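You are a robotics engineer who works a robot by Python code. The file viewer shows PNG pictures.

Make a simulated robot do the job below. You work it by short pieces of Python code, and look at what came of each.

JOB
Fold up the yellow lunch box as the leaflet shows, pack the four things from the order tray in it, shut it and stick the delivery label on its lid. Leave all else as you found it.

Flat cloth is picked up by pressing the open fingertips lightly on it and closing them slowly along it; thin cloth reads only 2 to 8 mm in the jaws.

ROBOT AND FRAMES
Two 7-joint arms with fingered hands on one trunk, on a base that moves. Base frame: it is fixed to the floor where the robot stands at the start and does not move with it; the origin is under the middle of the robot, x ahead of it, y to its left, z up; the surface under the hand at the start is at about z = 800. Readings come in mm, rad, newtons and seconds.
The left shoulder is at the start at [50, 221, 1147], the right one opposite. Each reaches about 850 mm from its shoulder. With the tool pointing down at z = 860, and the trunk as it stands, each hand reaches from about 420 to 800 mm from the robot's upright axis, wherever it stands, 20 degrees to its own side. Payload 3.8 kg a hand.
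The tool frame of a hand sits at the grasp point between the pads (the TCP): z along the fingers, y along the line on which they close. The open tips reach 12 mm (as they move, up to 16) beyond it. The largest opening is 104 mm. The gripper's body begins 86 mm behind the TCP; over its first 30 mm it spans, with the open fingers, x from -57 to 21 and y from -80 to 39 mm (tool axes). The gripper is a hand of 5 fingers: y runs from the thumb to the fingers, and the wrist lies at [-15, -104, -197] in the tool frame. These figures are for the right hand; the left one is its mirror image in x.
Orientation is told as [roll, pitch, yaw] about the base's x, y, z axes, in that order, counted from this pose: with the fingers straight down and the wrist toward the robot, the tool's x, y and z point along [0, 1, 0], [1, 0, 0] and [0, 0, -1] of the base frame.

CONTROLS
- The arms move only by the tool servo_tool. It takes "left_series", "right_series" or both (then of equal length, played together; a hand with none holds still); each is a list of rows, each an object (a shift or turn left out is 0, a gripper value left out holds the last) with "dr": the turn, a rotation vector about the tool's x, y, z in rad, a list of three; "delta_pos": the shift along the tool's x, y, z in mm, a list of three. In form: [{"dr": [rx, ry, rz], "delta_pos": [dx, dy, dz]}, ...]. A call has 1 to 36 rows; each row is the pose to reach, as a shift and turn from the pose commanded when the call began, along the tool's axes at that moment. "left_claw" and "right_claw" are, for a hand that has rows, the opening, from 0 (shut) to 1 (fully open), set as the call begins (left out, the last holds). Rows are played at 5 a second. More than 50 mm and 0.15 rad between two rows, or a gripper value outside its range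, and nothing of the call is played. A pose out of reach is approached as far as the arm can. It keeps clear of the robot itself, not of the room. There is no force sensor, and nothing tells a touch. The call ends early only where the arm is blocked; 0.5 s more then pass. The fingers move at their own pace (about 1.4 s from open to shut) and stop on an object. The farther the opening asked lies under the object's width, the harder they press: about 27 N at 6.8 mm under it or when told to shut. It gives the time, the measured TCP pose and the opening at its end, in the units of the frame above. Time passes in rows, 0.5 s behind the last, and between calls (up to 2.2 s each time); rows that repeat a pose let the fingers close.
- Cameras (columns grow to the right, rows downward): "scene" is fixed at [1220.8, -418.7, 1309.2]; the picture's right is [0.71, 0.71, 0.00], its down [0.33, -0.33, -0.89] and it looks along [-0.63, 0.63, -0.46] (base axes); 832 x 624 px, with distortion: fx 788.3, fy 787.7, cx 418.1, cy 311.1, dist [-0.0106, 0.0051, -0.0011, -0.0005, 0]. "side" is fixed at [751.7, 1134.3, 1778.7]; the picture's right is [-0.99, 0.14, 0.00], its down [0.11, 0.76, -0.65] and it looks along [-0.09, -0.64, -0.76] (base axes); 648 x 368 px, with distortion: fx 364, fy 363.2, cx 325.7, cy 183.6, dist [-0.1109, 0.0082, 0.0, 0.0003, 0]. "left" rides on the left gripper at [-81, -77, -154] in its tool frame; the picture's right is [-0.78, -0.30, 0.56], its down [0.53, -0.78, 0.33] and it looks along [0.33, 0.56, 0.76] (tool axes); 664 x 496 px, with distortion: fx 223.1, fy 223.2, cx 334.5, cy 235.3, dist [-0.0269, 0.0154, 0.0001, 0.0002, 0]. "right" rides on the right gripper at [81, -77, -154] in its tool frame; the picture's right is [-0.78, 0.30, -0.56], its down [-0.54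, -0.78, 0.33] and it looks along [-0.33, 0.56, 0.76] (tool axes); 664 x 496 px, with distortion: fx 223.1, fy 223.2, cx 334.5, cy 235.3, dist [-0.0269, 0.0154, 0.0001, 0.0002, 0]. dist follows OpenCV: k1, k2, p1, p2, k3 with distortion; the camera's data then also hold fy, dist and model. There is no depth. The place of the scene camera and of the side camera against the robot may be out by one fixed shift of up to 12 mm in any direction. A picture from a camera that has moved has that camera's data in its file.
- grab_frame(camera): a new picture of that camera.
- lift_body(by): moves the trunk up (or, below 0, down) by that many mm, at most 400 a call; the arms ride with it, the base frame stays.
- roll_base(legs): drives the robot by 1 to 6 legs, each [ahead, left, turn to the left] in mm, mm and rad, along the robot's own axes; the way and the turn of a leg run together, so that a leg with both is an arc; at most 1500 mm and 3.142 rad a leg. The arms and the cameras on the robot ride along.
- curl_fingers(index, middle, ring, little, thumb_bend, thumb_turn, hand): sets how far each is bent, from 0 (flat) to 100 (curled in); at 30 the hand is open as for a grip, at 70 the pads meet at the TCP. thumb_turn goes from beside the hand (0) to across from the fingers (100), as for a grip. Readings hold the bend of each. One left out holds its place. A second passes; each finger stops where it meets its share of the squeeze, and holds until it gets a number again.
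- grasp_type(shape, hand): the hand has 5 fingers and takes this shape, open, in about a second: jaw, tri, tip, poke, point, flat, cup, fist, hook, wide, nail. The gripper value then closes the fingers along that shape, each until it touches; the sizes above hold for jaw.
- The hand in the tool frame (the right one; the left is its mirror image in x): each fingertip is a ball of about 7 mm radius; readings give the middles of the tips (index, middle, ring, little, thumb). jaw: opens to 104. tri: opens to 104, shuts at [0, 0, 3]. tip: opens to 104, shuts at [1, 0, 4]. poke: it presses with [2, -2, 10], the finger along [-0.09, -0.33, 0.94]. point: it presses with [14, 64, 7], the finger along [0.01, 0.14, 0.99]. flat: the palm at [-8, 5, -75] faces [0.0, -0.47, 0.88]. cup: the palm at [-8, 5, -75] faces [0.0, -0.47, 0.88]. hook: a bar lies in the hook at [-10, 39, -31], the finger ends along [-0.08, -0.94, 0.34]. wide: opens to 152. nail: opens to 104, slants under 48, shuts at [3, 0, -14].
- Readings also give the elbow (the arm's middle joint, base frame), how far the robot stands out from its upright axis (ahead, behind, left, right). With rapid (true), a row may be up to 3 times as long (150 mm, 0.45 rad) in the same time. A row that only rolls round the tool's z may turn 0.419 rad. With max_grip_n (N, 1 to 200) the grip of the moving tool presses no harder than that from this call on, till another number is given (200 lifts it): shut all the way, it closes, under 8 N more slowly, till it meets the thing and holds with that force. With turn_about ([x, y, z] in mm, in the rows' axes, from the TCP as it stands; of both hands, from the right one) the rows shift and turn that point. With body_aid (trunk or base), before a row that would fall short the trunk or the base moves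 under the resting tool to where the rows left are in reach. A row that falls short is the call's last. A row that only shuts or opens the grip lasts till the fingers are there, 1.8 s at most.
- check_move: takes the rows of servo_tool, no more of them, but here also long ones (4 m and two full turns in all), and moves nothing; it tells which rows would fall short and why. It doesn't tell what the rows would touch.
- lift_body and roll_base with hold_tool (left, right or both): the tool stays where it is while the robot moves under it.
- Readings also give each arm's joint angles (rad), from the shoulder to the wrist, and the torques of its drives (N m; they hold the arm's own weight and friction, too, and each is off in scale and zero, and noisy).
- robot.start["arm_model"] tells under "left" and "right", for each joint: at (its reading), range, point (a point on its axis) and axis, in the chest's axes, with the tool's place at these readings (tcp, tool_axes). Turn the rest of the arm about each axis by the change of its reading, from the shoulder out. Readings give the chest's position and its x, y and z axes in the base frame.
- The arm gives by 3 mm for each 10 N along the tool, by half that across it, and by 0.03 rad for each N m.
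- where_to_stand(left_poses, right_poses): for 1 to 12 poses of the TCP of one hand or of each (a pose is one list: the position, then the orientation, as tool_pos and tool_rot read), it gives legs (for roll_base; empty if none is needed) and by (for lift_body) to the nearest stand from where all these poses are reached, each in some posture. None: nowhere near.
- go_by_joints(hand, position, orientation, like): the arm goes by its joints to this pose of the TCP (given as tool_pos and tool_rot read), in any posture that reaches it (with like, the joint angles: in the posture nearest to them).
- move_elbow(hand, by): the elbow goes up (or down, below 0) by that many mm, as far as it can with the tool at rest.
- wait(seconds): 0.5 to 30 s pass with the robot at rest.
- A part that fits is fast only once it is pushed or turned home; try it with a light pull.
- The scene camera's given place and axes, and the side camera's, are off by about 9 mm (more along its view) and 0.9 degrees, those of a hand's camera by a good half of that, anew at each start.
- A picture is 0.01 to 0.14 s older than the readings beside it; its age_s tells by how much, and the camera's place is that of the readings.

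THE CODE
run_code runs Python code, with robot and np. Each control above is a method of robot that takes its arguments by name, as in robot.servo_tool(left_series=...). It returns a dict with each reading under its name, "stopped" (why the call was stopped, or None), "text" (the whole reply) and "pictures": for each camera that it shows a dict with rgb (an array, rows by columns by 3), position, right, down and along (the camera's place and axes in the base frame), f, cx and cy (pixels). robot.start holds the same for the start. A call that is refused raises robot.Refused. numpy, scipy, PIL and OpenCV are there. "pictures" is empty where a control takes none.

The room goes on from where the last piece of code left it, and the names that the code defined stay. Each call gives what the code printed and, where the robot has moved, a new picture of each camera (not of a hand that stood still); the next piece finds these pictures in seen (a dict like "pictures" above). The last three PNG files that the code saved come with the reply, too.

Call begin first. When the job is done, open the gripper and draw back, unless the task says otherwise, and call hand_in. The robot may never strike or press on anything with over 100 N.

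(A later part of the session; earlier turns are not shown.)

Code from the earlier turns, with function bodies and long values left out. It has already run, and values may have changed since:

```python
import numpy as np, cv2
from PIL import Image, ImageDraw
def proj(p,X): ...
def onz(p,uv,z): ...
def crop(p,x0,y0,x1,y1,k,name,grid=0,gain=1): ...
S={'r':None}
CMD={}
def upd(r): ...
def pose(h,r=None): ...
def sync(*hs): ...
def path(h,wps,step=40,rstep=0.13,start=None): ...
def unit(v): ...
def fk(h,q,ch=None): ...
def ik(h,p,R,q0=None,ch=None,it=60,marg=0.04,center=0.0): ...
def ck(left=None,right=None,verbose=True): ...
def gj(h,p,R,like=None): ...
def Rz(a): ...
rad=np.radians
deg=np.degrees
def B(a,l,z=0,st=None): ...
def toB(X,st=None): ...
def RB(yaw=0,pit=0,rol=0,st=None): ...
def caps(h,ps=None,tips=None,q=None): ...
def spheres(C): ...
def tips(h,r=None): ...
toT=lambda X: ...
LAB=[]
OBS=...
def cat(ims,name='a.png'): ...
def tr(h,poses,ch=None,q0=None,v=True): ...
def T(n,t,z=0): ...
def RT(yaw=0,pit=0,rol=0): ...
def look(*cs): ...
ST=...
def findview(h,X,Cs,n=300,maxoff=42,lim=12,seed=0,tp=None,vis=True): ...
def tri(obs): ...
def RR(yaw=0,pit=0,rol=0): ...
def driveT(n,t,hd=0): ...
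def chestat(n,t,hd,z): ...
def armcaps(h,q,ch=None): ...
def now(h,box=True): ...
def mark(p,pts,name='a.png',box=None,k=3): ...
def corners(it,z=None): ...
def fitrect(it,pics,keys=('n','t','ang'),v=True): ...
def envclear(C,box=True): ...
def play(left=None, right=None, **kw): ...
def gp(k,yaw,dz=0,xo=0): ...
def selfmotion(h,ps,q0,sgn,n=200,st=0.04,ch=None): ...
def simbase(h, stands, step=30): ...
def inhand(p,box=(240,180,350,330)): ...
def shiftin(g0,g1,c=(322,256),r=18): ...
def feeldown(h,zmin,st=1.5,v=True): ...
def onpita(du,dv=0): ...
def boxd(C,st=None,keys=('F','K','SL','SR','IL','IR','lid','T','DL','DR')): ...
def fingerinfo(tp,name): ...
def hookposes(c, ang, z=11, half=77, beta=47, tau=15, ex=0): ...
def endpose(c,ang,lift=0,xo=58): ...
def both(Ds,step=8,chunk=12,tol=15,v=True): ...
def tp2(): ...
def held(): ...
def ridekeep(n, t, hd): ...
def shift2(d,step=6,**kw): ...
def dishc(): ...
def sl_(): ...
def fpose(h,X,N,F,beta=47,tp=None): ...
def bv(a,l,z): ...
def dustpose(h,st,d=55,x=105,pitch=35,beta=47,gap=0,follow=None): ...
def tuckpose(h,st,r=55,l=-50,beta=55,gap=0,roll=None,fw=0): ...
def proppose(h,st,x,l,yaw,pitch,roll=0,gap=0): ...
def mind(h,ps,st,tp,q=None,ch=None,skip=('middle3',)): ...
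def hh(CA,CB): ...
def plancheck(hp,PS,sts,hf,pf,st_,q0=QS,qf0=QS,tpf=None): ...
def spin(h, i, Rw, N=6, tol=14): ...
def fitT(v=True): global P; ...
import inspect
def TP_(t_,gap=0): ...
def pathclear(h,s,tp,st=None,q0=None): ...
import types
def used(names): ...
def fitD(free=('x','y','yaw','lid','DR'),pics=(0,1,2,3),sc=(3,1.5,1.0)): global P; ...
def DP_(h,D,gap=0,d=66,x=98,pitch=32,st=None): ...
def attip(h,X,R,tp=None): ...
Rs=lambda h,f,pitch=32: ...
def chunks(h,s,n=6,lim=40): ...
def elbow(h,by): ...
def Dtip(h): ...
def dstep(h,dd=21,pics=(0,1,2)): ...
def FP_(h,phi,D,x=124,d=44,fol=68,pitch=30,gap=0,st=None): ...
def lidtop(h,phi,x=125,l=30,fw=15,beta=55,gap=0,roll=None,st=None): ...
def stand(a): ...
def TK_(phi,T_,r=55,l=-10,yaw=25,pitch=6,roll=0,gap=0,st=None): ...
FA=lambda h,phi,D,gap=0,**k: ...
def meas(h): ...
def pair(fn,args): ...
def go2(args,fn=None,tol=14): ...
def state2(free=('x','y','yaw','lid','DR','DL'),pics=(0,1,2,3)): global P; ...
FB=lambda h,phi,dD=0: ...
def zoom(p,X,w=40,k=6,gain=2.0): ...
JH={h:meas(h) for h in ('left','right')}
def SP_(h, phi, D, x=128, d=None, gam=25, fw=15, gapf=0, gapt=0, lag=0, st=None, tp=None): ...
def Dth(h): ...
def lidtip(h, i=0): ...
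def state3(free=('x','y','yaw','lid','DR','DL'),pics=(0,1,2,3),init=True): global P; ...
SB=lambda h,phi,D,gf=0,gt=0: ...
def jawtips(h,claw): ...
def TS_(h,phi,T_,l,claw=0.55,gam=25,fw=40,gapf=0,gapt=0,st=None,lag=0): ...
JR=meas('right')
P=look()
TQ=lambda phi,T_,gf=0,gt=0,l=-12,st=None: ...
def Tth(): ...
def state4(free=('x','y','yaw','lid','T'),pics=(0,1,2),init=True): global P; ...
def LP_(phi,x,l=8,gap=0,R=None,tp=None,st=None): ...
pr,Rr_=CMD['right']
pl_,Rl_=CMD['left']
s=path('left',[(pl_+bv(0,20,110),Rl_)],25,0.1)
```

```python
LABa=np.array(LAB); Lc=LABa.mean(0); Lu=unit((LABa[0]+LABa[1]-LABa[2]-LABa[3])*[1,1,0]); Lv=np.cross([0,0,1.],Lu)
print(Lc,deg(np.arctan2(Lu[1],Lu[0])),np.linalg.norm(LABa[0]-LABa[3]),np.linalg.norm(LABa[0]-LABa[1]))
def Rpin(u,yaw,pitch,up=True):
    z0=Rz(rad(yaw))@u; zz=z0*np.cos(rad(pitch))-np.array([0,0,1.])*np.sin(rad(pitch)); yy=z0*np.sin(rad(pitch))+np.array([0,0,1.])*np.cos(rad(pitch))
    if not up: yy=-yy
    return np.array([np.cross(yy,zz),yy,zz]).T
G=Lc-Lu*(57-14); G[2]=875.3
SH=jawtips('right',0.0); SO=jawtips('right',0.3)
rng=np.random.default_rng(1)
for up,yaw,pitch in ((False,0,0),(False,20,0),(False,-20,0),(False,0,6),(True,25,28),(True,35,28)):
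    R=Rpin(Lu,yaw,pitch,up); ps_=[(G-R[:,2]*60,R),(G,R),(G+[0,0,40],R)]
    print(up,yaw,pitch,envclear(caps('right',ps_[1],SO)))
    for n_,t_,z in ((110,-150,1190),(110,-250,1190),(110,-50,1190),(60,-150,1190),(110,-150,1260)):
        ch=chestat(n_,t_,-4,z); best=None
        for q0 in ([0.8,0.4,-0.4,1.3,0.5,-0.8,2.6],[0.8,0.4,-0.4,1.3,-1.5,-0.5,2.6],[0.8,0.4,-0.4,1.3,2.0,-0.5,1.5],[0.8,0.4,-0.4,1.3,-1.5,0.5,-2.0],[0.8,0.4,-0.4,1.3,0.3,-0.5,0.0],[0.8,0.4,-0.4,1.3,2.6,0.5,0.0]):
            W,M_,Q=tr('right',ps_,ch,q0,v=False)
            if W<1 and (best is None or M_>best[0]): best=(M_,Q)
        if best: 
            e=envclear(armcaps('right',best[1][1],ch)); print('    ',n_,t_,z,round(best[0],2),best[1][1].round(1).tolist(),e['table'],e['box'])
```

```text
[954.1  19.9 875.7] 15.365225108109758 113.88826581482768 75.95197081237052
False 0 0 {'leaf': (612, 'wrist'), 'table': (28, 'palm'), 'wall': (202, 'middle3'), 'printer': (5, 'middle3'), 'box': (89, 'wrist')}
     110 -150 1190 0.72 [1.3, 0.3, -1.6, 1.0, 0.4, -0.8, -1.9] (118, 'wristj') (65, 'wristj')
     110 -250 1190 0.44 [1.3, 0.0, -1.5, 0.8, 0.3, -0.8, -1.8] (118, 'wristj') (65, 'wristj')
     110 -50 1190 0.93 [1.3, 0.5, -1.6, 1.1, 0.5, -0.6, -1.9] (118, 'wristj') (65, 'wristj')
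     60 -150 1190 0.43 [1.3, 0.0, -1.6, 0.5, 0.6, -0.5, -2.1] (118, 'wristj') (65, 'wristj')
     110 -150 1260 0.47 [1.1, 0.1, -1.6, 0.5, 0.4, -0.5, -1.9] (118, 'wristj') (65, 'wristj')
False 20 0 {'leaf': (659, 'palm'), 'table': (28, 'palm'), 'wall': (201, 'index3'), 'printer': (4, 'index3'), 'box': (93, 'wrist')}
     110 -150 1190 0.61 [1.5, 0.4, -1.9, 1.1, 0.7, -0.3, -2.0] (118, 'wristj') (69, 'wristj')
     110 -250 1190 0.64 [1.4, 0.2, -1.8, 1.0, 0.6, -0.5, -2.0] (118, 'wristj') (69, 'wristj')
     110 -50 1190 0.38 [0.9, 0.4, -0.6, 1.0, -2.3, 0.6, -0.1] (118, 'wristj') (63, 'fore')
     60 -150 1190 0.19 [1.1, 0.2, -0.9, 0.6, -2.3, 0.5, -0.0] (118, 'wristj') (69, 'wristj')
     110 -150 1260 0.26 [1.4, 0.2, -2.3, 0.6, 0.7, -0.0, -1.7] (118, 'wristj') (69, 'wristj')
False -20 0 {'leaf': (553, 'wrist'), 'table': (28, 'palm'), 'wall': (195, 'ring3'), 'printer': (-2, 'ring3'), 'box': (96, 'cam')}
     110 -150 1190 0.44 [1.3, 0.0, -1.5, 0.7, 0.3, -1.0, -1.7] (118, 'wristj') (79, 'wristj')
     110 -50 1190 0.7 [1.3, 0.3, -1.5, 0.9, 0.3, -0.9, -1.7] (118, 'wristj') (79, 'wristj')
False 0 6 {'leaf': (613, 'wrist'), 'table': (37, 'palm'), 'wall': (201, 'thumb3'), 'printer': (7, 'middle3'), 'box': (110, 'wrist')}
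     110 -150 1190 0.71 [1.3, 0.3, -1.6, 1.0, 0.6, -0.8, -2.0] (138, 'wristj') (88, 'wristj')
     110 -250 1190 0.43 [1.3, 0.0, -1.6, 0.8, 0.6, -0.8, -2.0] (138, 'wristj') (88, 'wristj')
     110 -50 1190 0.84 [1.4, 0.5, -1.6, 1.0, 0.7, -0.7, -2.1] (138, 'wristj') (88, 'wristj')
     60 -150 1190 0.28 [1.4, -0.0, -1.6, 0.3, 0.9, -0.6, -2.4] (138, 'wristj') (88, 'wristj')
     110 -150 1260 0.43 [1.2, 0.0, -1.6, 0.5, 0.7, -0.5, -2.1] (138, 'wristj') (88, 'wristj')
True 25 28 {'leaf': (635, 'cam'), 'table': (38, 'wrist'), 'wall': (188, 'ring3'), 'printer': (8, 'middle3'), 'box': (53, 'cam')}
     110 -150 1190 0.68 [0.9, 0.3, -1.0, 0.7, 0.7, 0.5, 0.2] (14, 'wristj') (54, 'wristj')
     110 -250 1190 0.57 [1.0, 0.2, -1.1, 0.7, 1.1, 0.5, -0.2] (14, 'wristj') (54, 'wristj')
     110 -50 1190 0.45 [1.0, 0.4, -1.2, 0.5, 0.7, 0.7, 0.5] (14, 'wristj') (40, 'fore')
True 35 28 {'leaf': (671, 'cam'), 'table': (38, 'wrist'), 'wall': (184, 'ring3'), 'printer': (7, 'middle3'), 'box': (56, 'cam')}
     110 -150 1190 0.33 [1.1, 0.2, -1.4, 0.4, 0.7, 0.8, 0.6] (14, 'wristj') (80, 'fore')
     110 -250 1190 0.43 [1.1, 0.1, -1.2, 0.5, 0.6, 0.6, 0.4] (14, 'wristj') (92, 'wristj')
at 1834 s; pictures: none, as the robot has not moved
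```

```python
print(toT(CMD['left'][0]),toT(CMD['right'][0]),S['r']['left_joint angles'],S['r']['right_joint angles'])
s=path('left',[(T(500,0,270),RT(-50,-25))],25,0.09)
m=pathclear('left',s,JH['left']); assert m>60 and ck(left=s)
chunks('left',s,8)
RU=Rpin(Lu,0,0,False)
pU=T(620,-360,270)
q,e1,e2=ik('right',pU,RU,[1.3,0.3,-1.6,1.0,0.4,-0.8,-1.9],center=0.08); print(q.round(2),e1,e2)
s=path('right',[(T(560,-400,290),CMD['right'][1])],25,0.09); print(pathclear('right',s,JR),ck(right=s))
qU=q
```

```text
[ 468.7   18.6 1066.8] [ 403.4 -298.9 1032.1] [0.365, 0.52, 0.223, 1.705, 1.991, -1.395, -0.506] [-0.017, 0.75, 0.061, 2.407, 1.213, -0.798, 0.012]
left ik [0.0, 0.0, 2.0] box (171.0, 'SL', 'thumb3', 0) {'leaf': (112, 'wristj'), 'table': (192, 'fore'), 'wall': (513, 'little3'), 'printer': (464, 'middle3')}
0 [0.4, 0.8, 0.1, 2.0, 1.5, -1.2, -0.3] {}
8 [0.5, 0.8, -0.0, 2.1, 1.3, -1.2, -0.3] {}
[ 1.6  0.8 -1.5  1.9  0.6 -1.2 -1.9] 0.0016141253281916992 1.2911561673351925e-05
right ik [0.01, 0.0, 0.0] box (116.9, 'SR', 'thumb3', 0) {'leaf': (644, 'index3'), 'table': (242, 'elbow'), 'wall': (449, 'little3'), 'printer': (344, 'little3')}
116.9 True
at 1836 s; pictures: scene, left, side
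```

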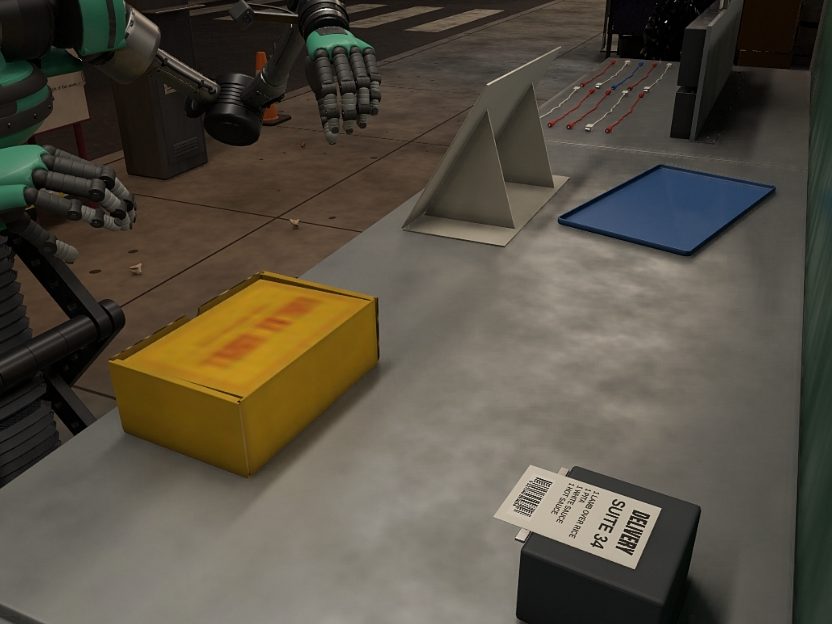

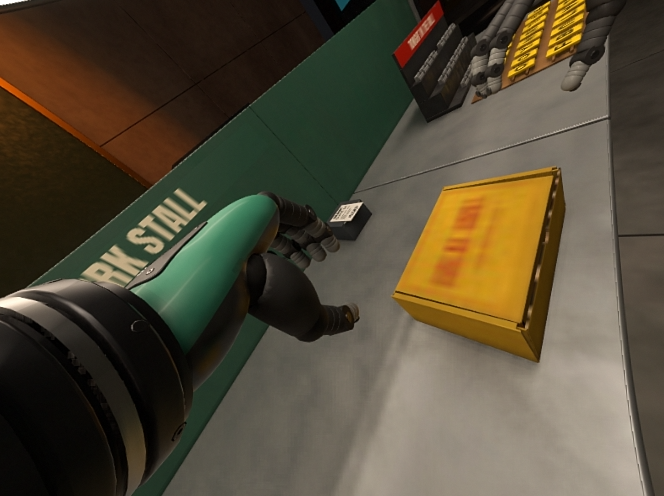

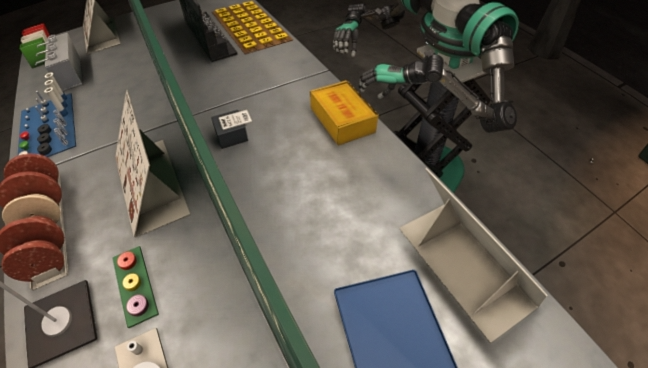

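```python
chunks('right',s,9)
qa=np.array(S['r']['right_joint angles']); LC=spheres(caps('left')+armcaps('left',S['r']['left_joint angles']))
worst={}
for f in np.linspace(0,1,15):
    q=qa+(qU-qa)*f; p_,R_=fk('right',q)[:2]; C=caps('right',(p_,R_),JR)+armcaps('right',q)[2:]
    e=envclear(C); X,Rr_,N=spheres(C); e['other']=(round(float((np.linalg.norm(X[:,None]-LC[0][None],axis=2)-Rr_[:,None]-LC[1][None]).min())),'')
    for k,v in e.items():
        if k not in worst or v[0]<worst[k][0]: worst[k]=v
print(worst)
assert min(v[0] for v in worst.values())>60
gj('right',pU,RU,like=qU); now('right')
```

```text
0 [0.7, 0.7, -0.1, 1.7, 1.5, -1.0, -0.3] {}
{'leaf': (617, 'ring1'), 'table': (222, 'palm'), 'wall': (436, 'middle3'), 'printer': (283, 'index3'), 'box': (114, 'middle1'), 'other': (228, '')}
code313:12: UserWarning: Gimbal lock detected. Setting third angle to zero since it is not possible to uniquely determine all angles.
  gj('right',pU,RU,like=qU); now('right')
right [709.6, -110.6, 1070.1] [1.525, 0.792, -1.438, 1.852, 0.63, -1.222, -1.929] 
right T [ 621.6 -359.7 1070.1] elbow [ 218.5 -581.8 1157.2] {'leaf': (641, 'wristj'), 'table': (223, 'palm'), 'wall': (434, 'thumb3'), 'printer': (281, 'index3'), 'box': (116, 'middle1')}
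at 1841 s; pictures: scene, right, side
```

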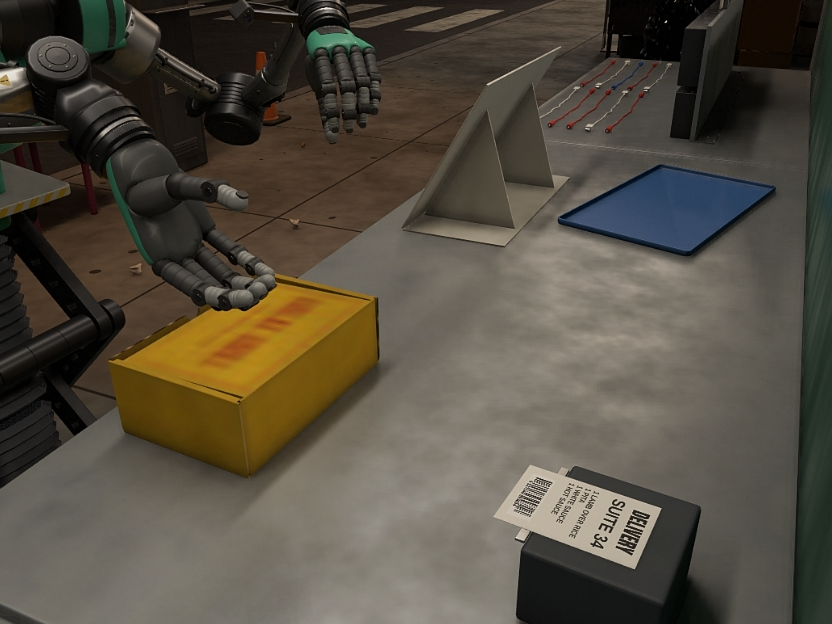

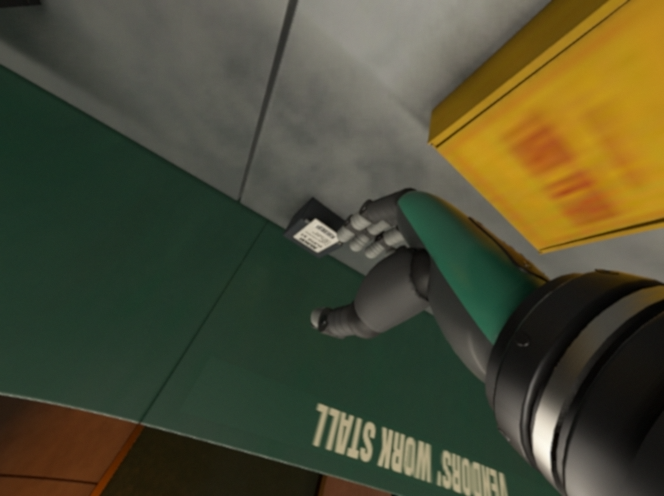

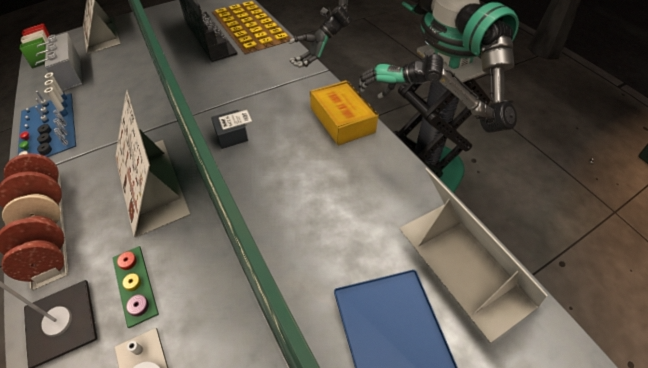

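```python
cl=[simbase(h,[(105,-150)]) for h in ('left','right')]; print(cl)
assert all(v[0]>60 for c in cl for v in c.values())
driveT(105,-150,-4.1); sync()
play(right=[CMD['right']]*4,rc=0.0,quiet=True,max_grip_n=8)
SH=meas('right'); print('shut',SH.round(1).tolist(),S['r']['right_finger_gap'])
PS=look()
play(right=[CMD['right']]*3,rc=0.28,quiet=True)
SO=meas('right'); print('open',SO.round(1).tolist(),S['r']['right_finger_gap'])
s=path('right',[(G-Lu*90+[0,0,90],RU),(G-Lu*80,RU)],20,0.08)
assert pathclear('right',s,SO)>30 and ck(right=s+[(G-Lu*40,RU),(G,RU)])
chunks('right',s,8,lim=20)
P=look()
cat([zoom(PS[0],pose('right')[0]*0+T(740,-350,280),110,3,1.3),zoom(P[3],Lc,90,4,1.2)],'a.png')
```

```text
[{'leaf': (171, 'elbow'), 'table': (156, 'elbow'), 'wall': (391, 'little3'), 'printer': (387, 'middle3'), 'box': (178, 'thumb3')}, {'leaf': (621, 'wristj'), 'table': (223, 'palm'), 'wall': (315, 'thumb3'), 'printer': (189, 'middle2'), 'box': (128, 'middle1')}]
base [151.0, -103.4, 0.3]
(array([ 103.4, -151. ]), np.float64(-4.011266146075304)) None
shut [[7.0, 3.8, 3.7], [-10.5, 2.1, 3.0], [-27.4, 3.8, 1.3], [-43.4, 5.2, -12.1], [-0.3, -5.4, 2.0]] 0.0
open [[6.2, 20.5, 4.0], [-11.6, 21.6, 3.7], [-28.1, 21.8, -0.6], [-43.0, 24.1, -12.0], [-0.1, -22.5, 2.8]] 27.8
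right ik [0.0, 0.0, 0.0] box (30.3, 'K', 'wristj', 10) {'leaf': (569, 'wristj'), 'table': (28, 'palm'), 'wall': (282, 'middle3'), 'printer': (85, 'middle3')}
0 [1.3, 0.6, -1.5, 1.6, 0.3, -1.1, -1.8] {'table': (83, 'palm'), 'printer': (96, 'middle3'), 'box': (73, 'wrist')}
8 [1.2, 0.5, -1.6, 1.4, 0.3, -1.0, -1.7] {'table': (30, 'palm'), 'printer': (87, 'middle3'), 'box': (32, 'wristj')}
at 1852 s; pictures: scene, right, left, side, a.png
```

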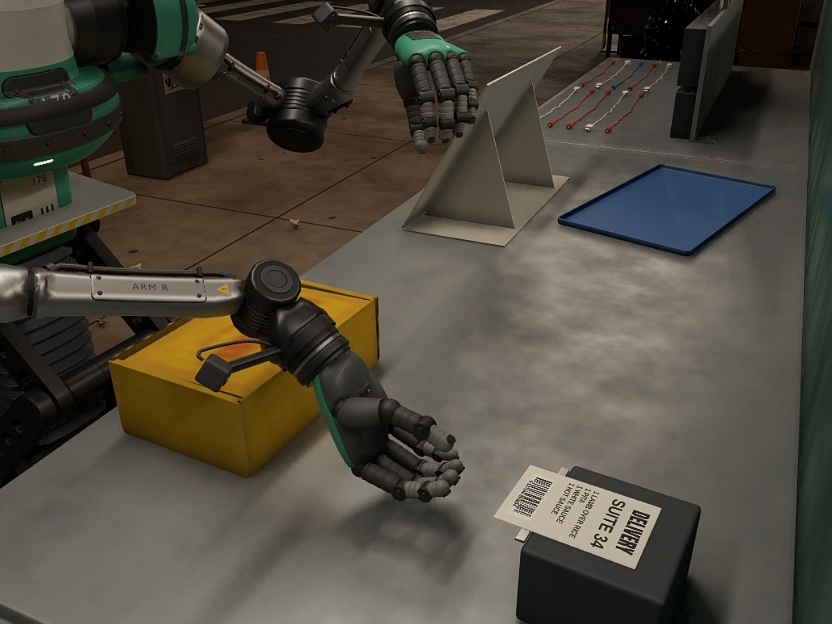

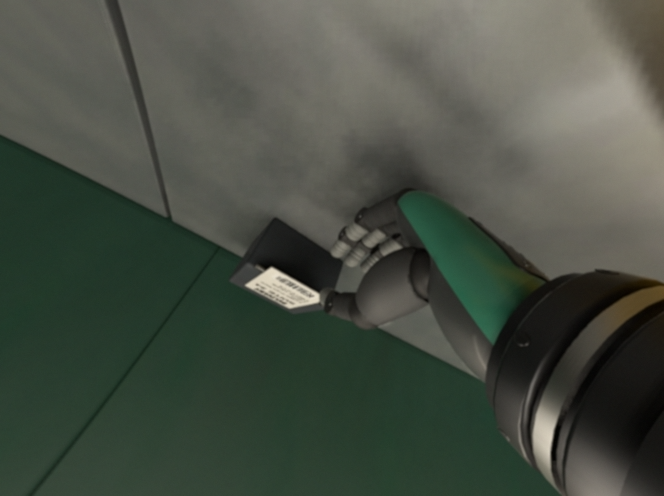

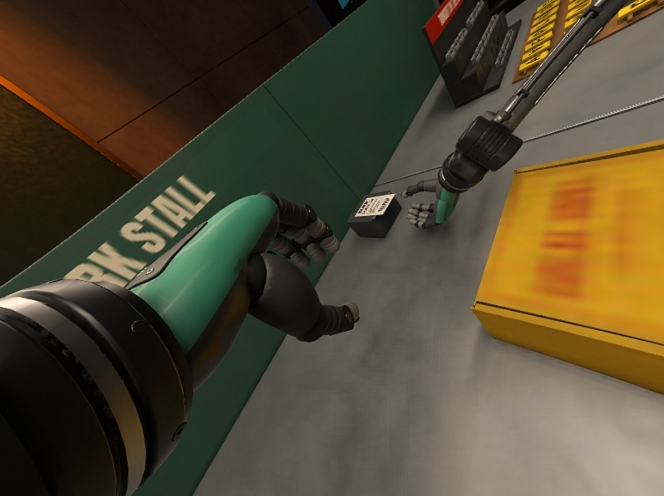

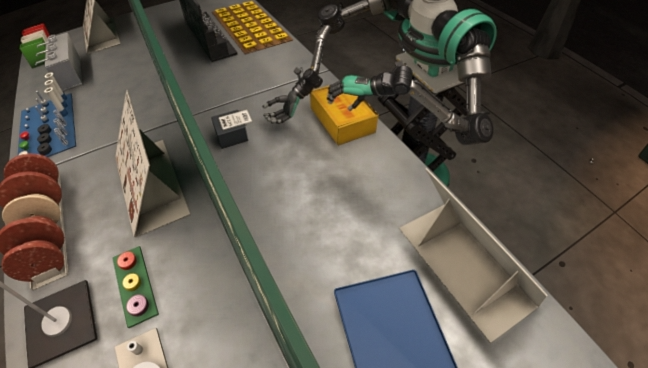

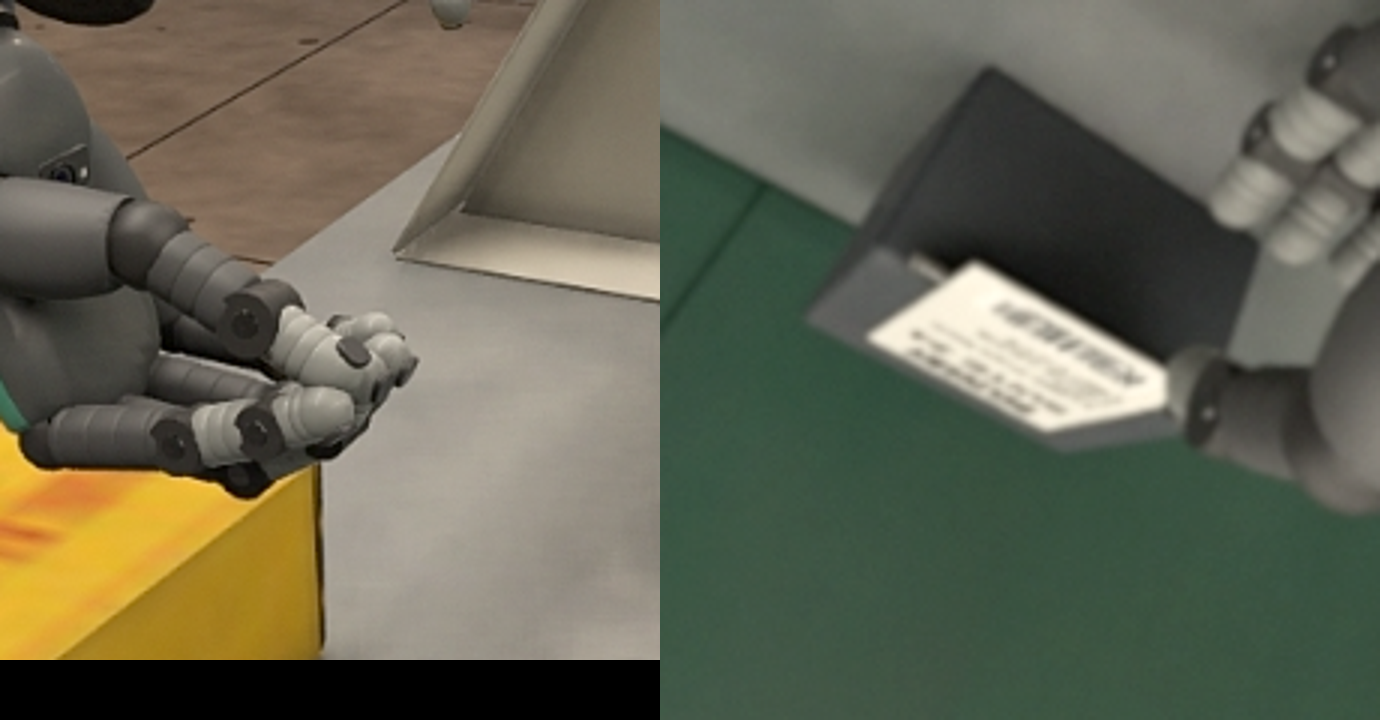

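```python
def zm(p,pts,w=70,k=6,gain=1.2,ctr=None,col=(255,0,255)):
    pts=np.array(pts); uv=proj(p,pts); c=uv.mean(0) if ctr is None else proj(p,np.array(ctr)).ravel()
    x0=int(np.clip(c[0]-w,0,p['rgb'].shape[1]-2*w)); y0=int(np.clip(c[1]-w,0,p['rgb'].shape[0]-2*w))
    im=crop(p,x0,y0,x0+2*w,y0+2*w,k,None,gain=gain); d=ImageDraw.Draw(im)
    for x,y in (uv-[x0,y0]+.5)*k: d.ellipse([x-4,y-4,x+4,y+4],outline=col)
    print('crop origin',x0,y0,'k',k)
    return im
cat([zm(P[0],LABa,100,4),zm(P[3],LABa,66,6)],'a.png')
cat([zm(P[2],LABa,40,10),zm(P[1],LABa,40,10)],'b.png')
```

```text
crop origin 479 414 k 4
crop origin 219 223 k 6
crop origin 334 165 k 10
crop origin 194 78 k 10
at 1852 s; pictures: a.png, b.png
```

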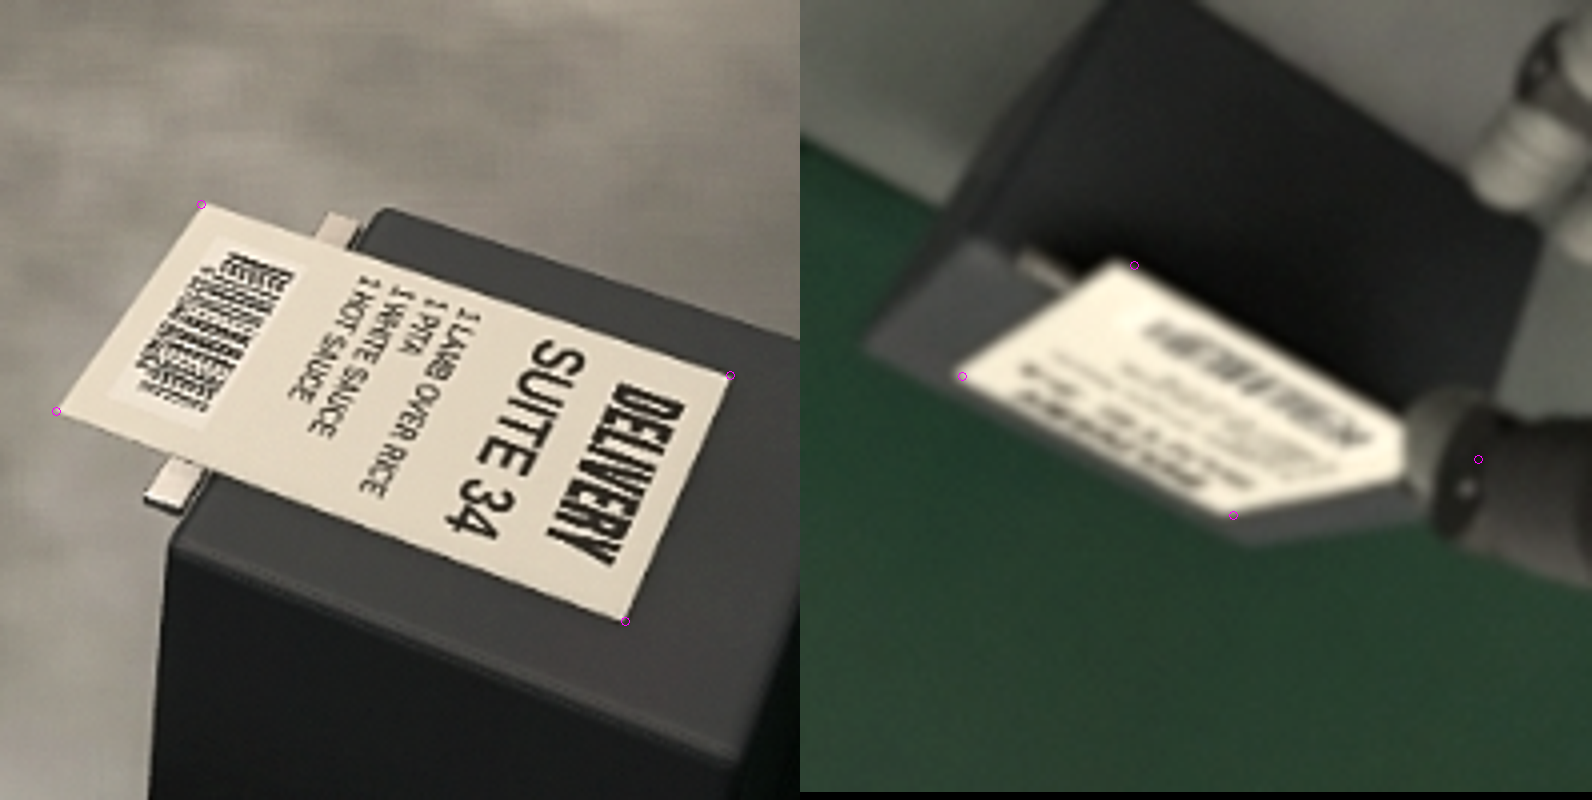

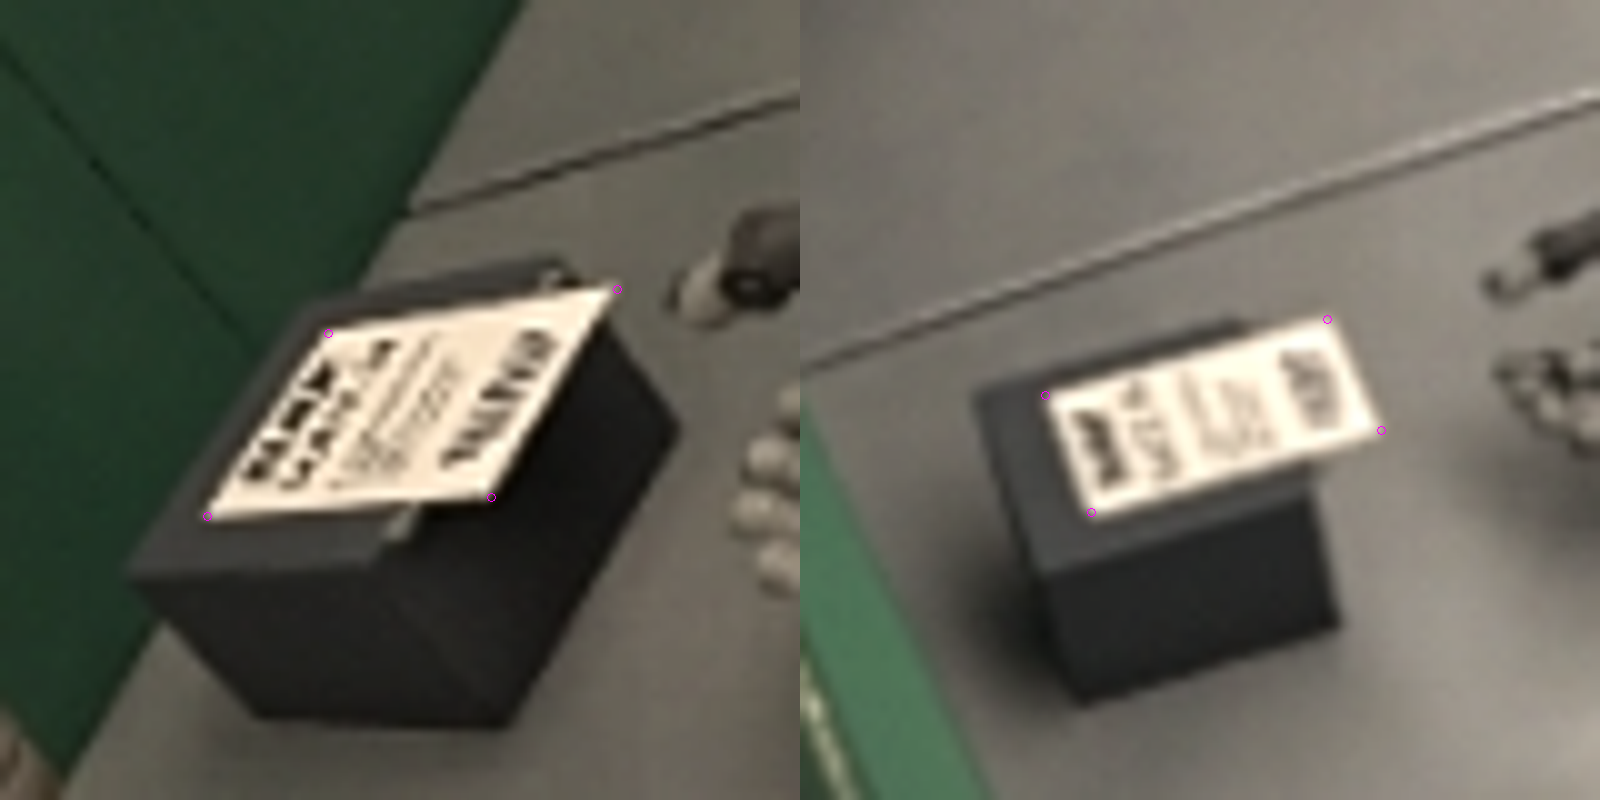

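```python
for uv in ((479+145/4-.5,414+497/4-.5),(479+328/4-.5,414+213/4-.5),(479+178/4-.5,414+510/4-.5)):
    X=np.array(onz(P[0],np.array(uv),874.)).ravel(); print('bar',round((X-Lc)@Lu+57,1),round((X-Lc)@Lv,1))
X,e=tri([(P[0],np.array([479+56/4-.5,414+411/4-.5])),(P[3],np.array([219+316/6-.5,223+257/6-.5])),(P[2],np.array([334+617/10-.5,165+287/10-.5]))]); print(X,e,LABa[2])
G=Lc-Lu*(57-9.5)-Lv*2; G[2]=875.0
s=path('right',[(G-Lu*25,RU),(G,RU)],8,0.05)
assert ck(right=s); play(right=s,quiet=True)
P=look()
print('tips in label frame',[[round((t-Lc)@Lu+57,1),round((t-Lc)@Lv,1),round(t[2],1)] for t in tips('right')])
cat([zm(P[0],LABa,100,4),zm(P[3],LABa,100,4)],'a.png')
cat([zm(P[2],LABa,40,10),zm(P[1],LABa,40,10)],'b.png')
```

```text
bar 24.7 -49.5
bar 23.9 49.7
bar 31.6 -49.6
[910.7 -33.  875.7] [1.2, 1.5, 0.9] [909.5 -31.3 875.3]
tips in label frame [[np.float64(13.2), np.float64(-8.6), np.float64(853.6)], [np.float64(12.9), np.float64(9.2), np.float64(852.5)], [np.float64(8.6), np.float64(25.7), np.float64(852.2)], [np.float64(-2.8), np.float64(40.6), np.float64(849.9)], [np.float64(12.2), np.float64(-2.2), np.float64(896.6)]]
crop origin 479 414 k 4
crop origin 218 178 k 4
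crop origin 334 165 k 10
crop origin 194 78 k 10
at 1855 s; pictures: scene, right, side, a.png, b.png
```

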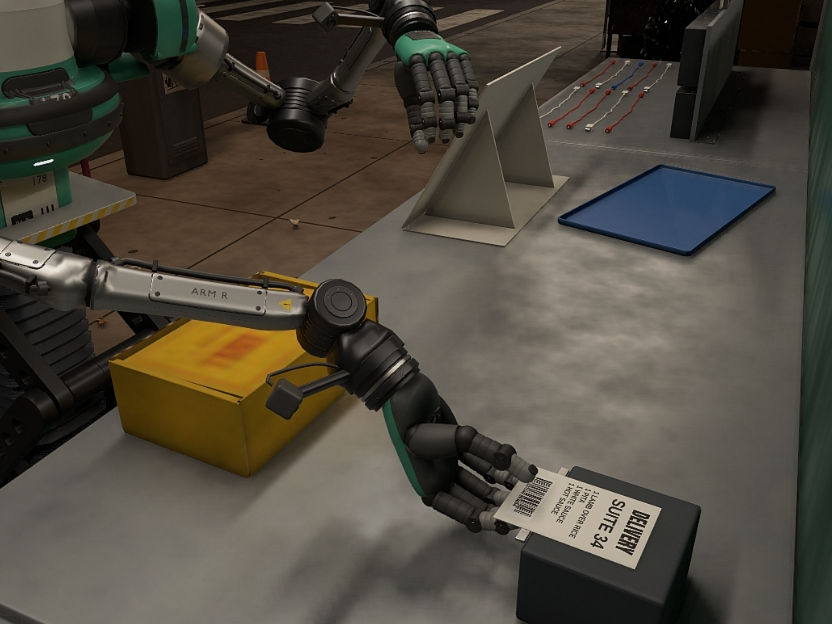

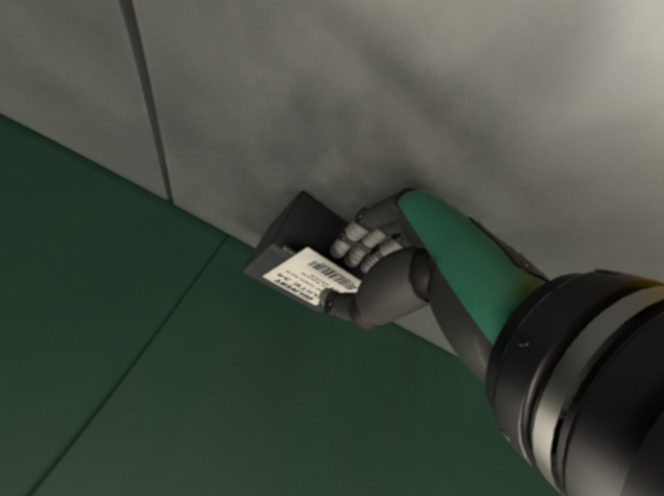

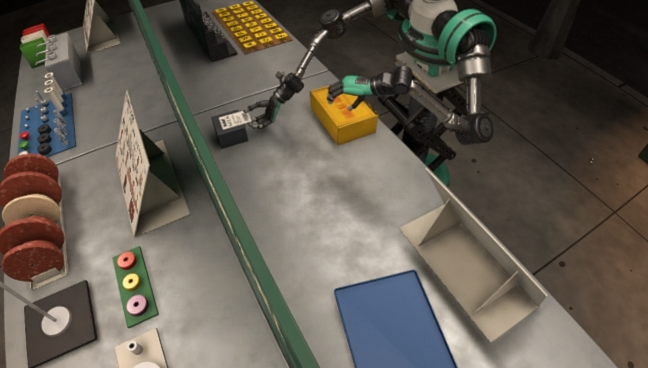

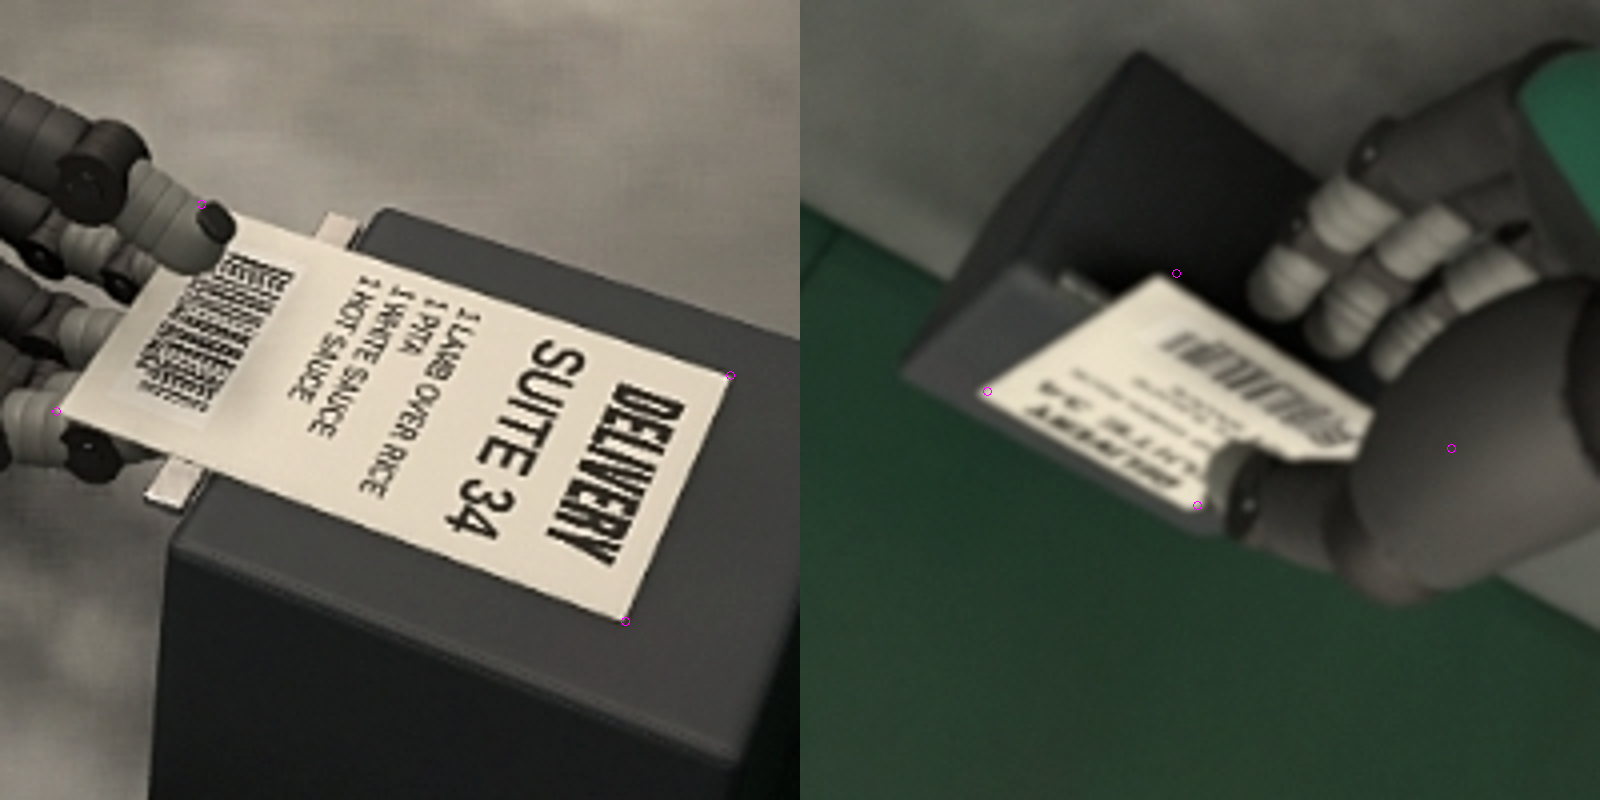

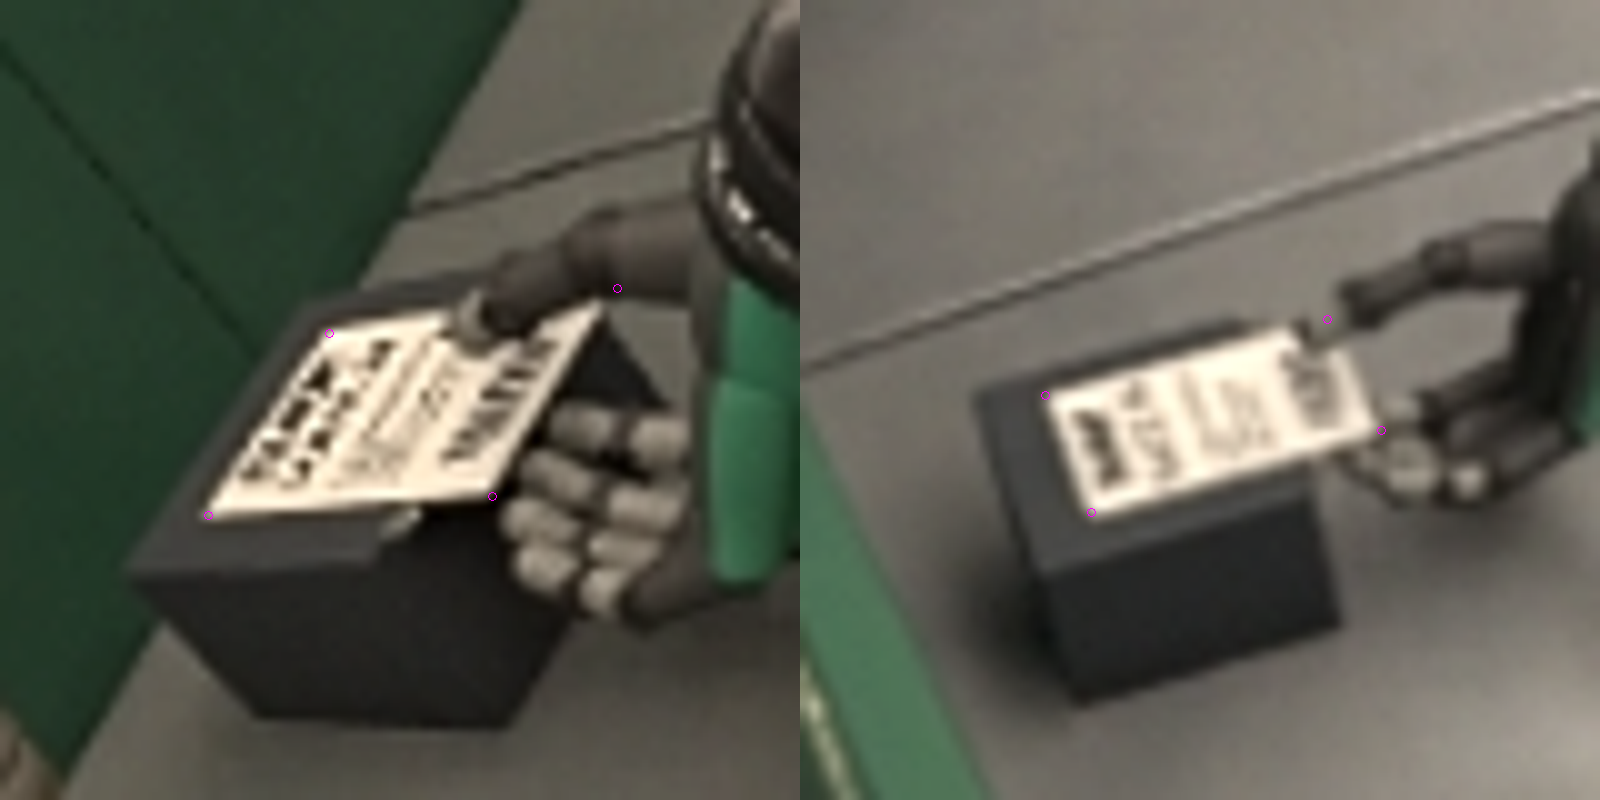

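```python
G2=G+Lu*1.5+[0,0,0.8]
play(right=[(G2,RU)]*2,quiet=True)
play(right=[(G2,RU)]*3,rc=0.1,quiet=True,max_grip_n=8)
play(right=[(G2,RU)]*6,rc=0.0,quiet=True,max_grip_n=8)
print(meas('right').round(1).tolist(),S['r']['right_finger_gap'],(pose('right')[0]-G2).round(1))
P=look()
cat([zm(P[0],LABa,100,4),zm(P[3],LABa,100,4)],'a.png')
cat([zm(P[2],LABa,40,10),zm(P[1],LABa,40,10)],'b.png')
```

```text
[[6.0, 4.3, 4.1], [-11.1, 5.6, 2.9], [-28.2, 1.9, 1.1], [-43.3, 2.2, -11.8], [0.6, -5.9, 2.6]] 0.0 [-1.5  0.6  0.7]
crop origin 479 414 k 4
crop origin 219 177 k 4
crop origin 334 165 k 10
crop origin 194 78 k 10
at 1859 s; pictures: scene, right, side, a.png, b.png
```

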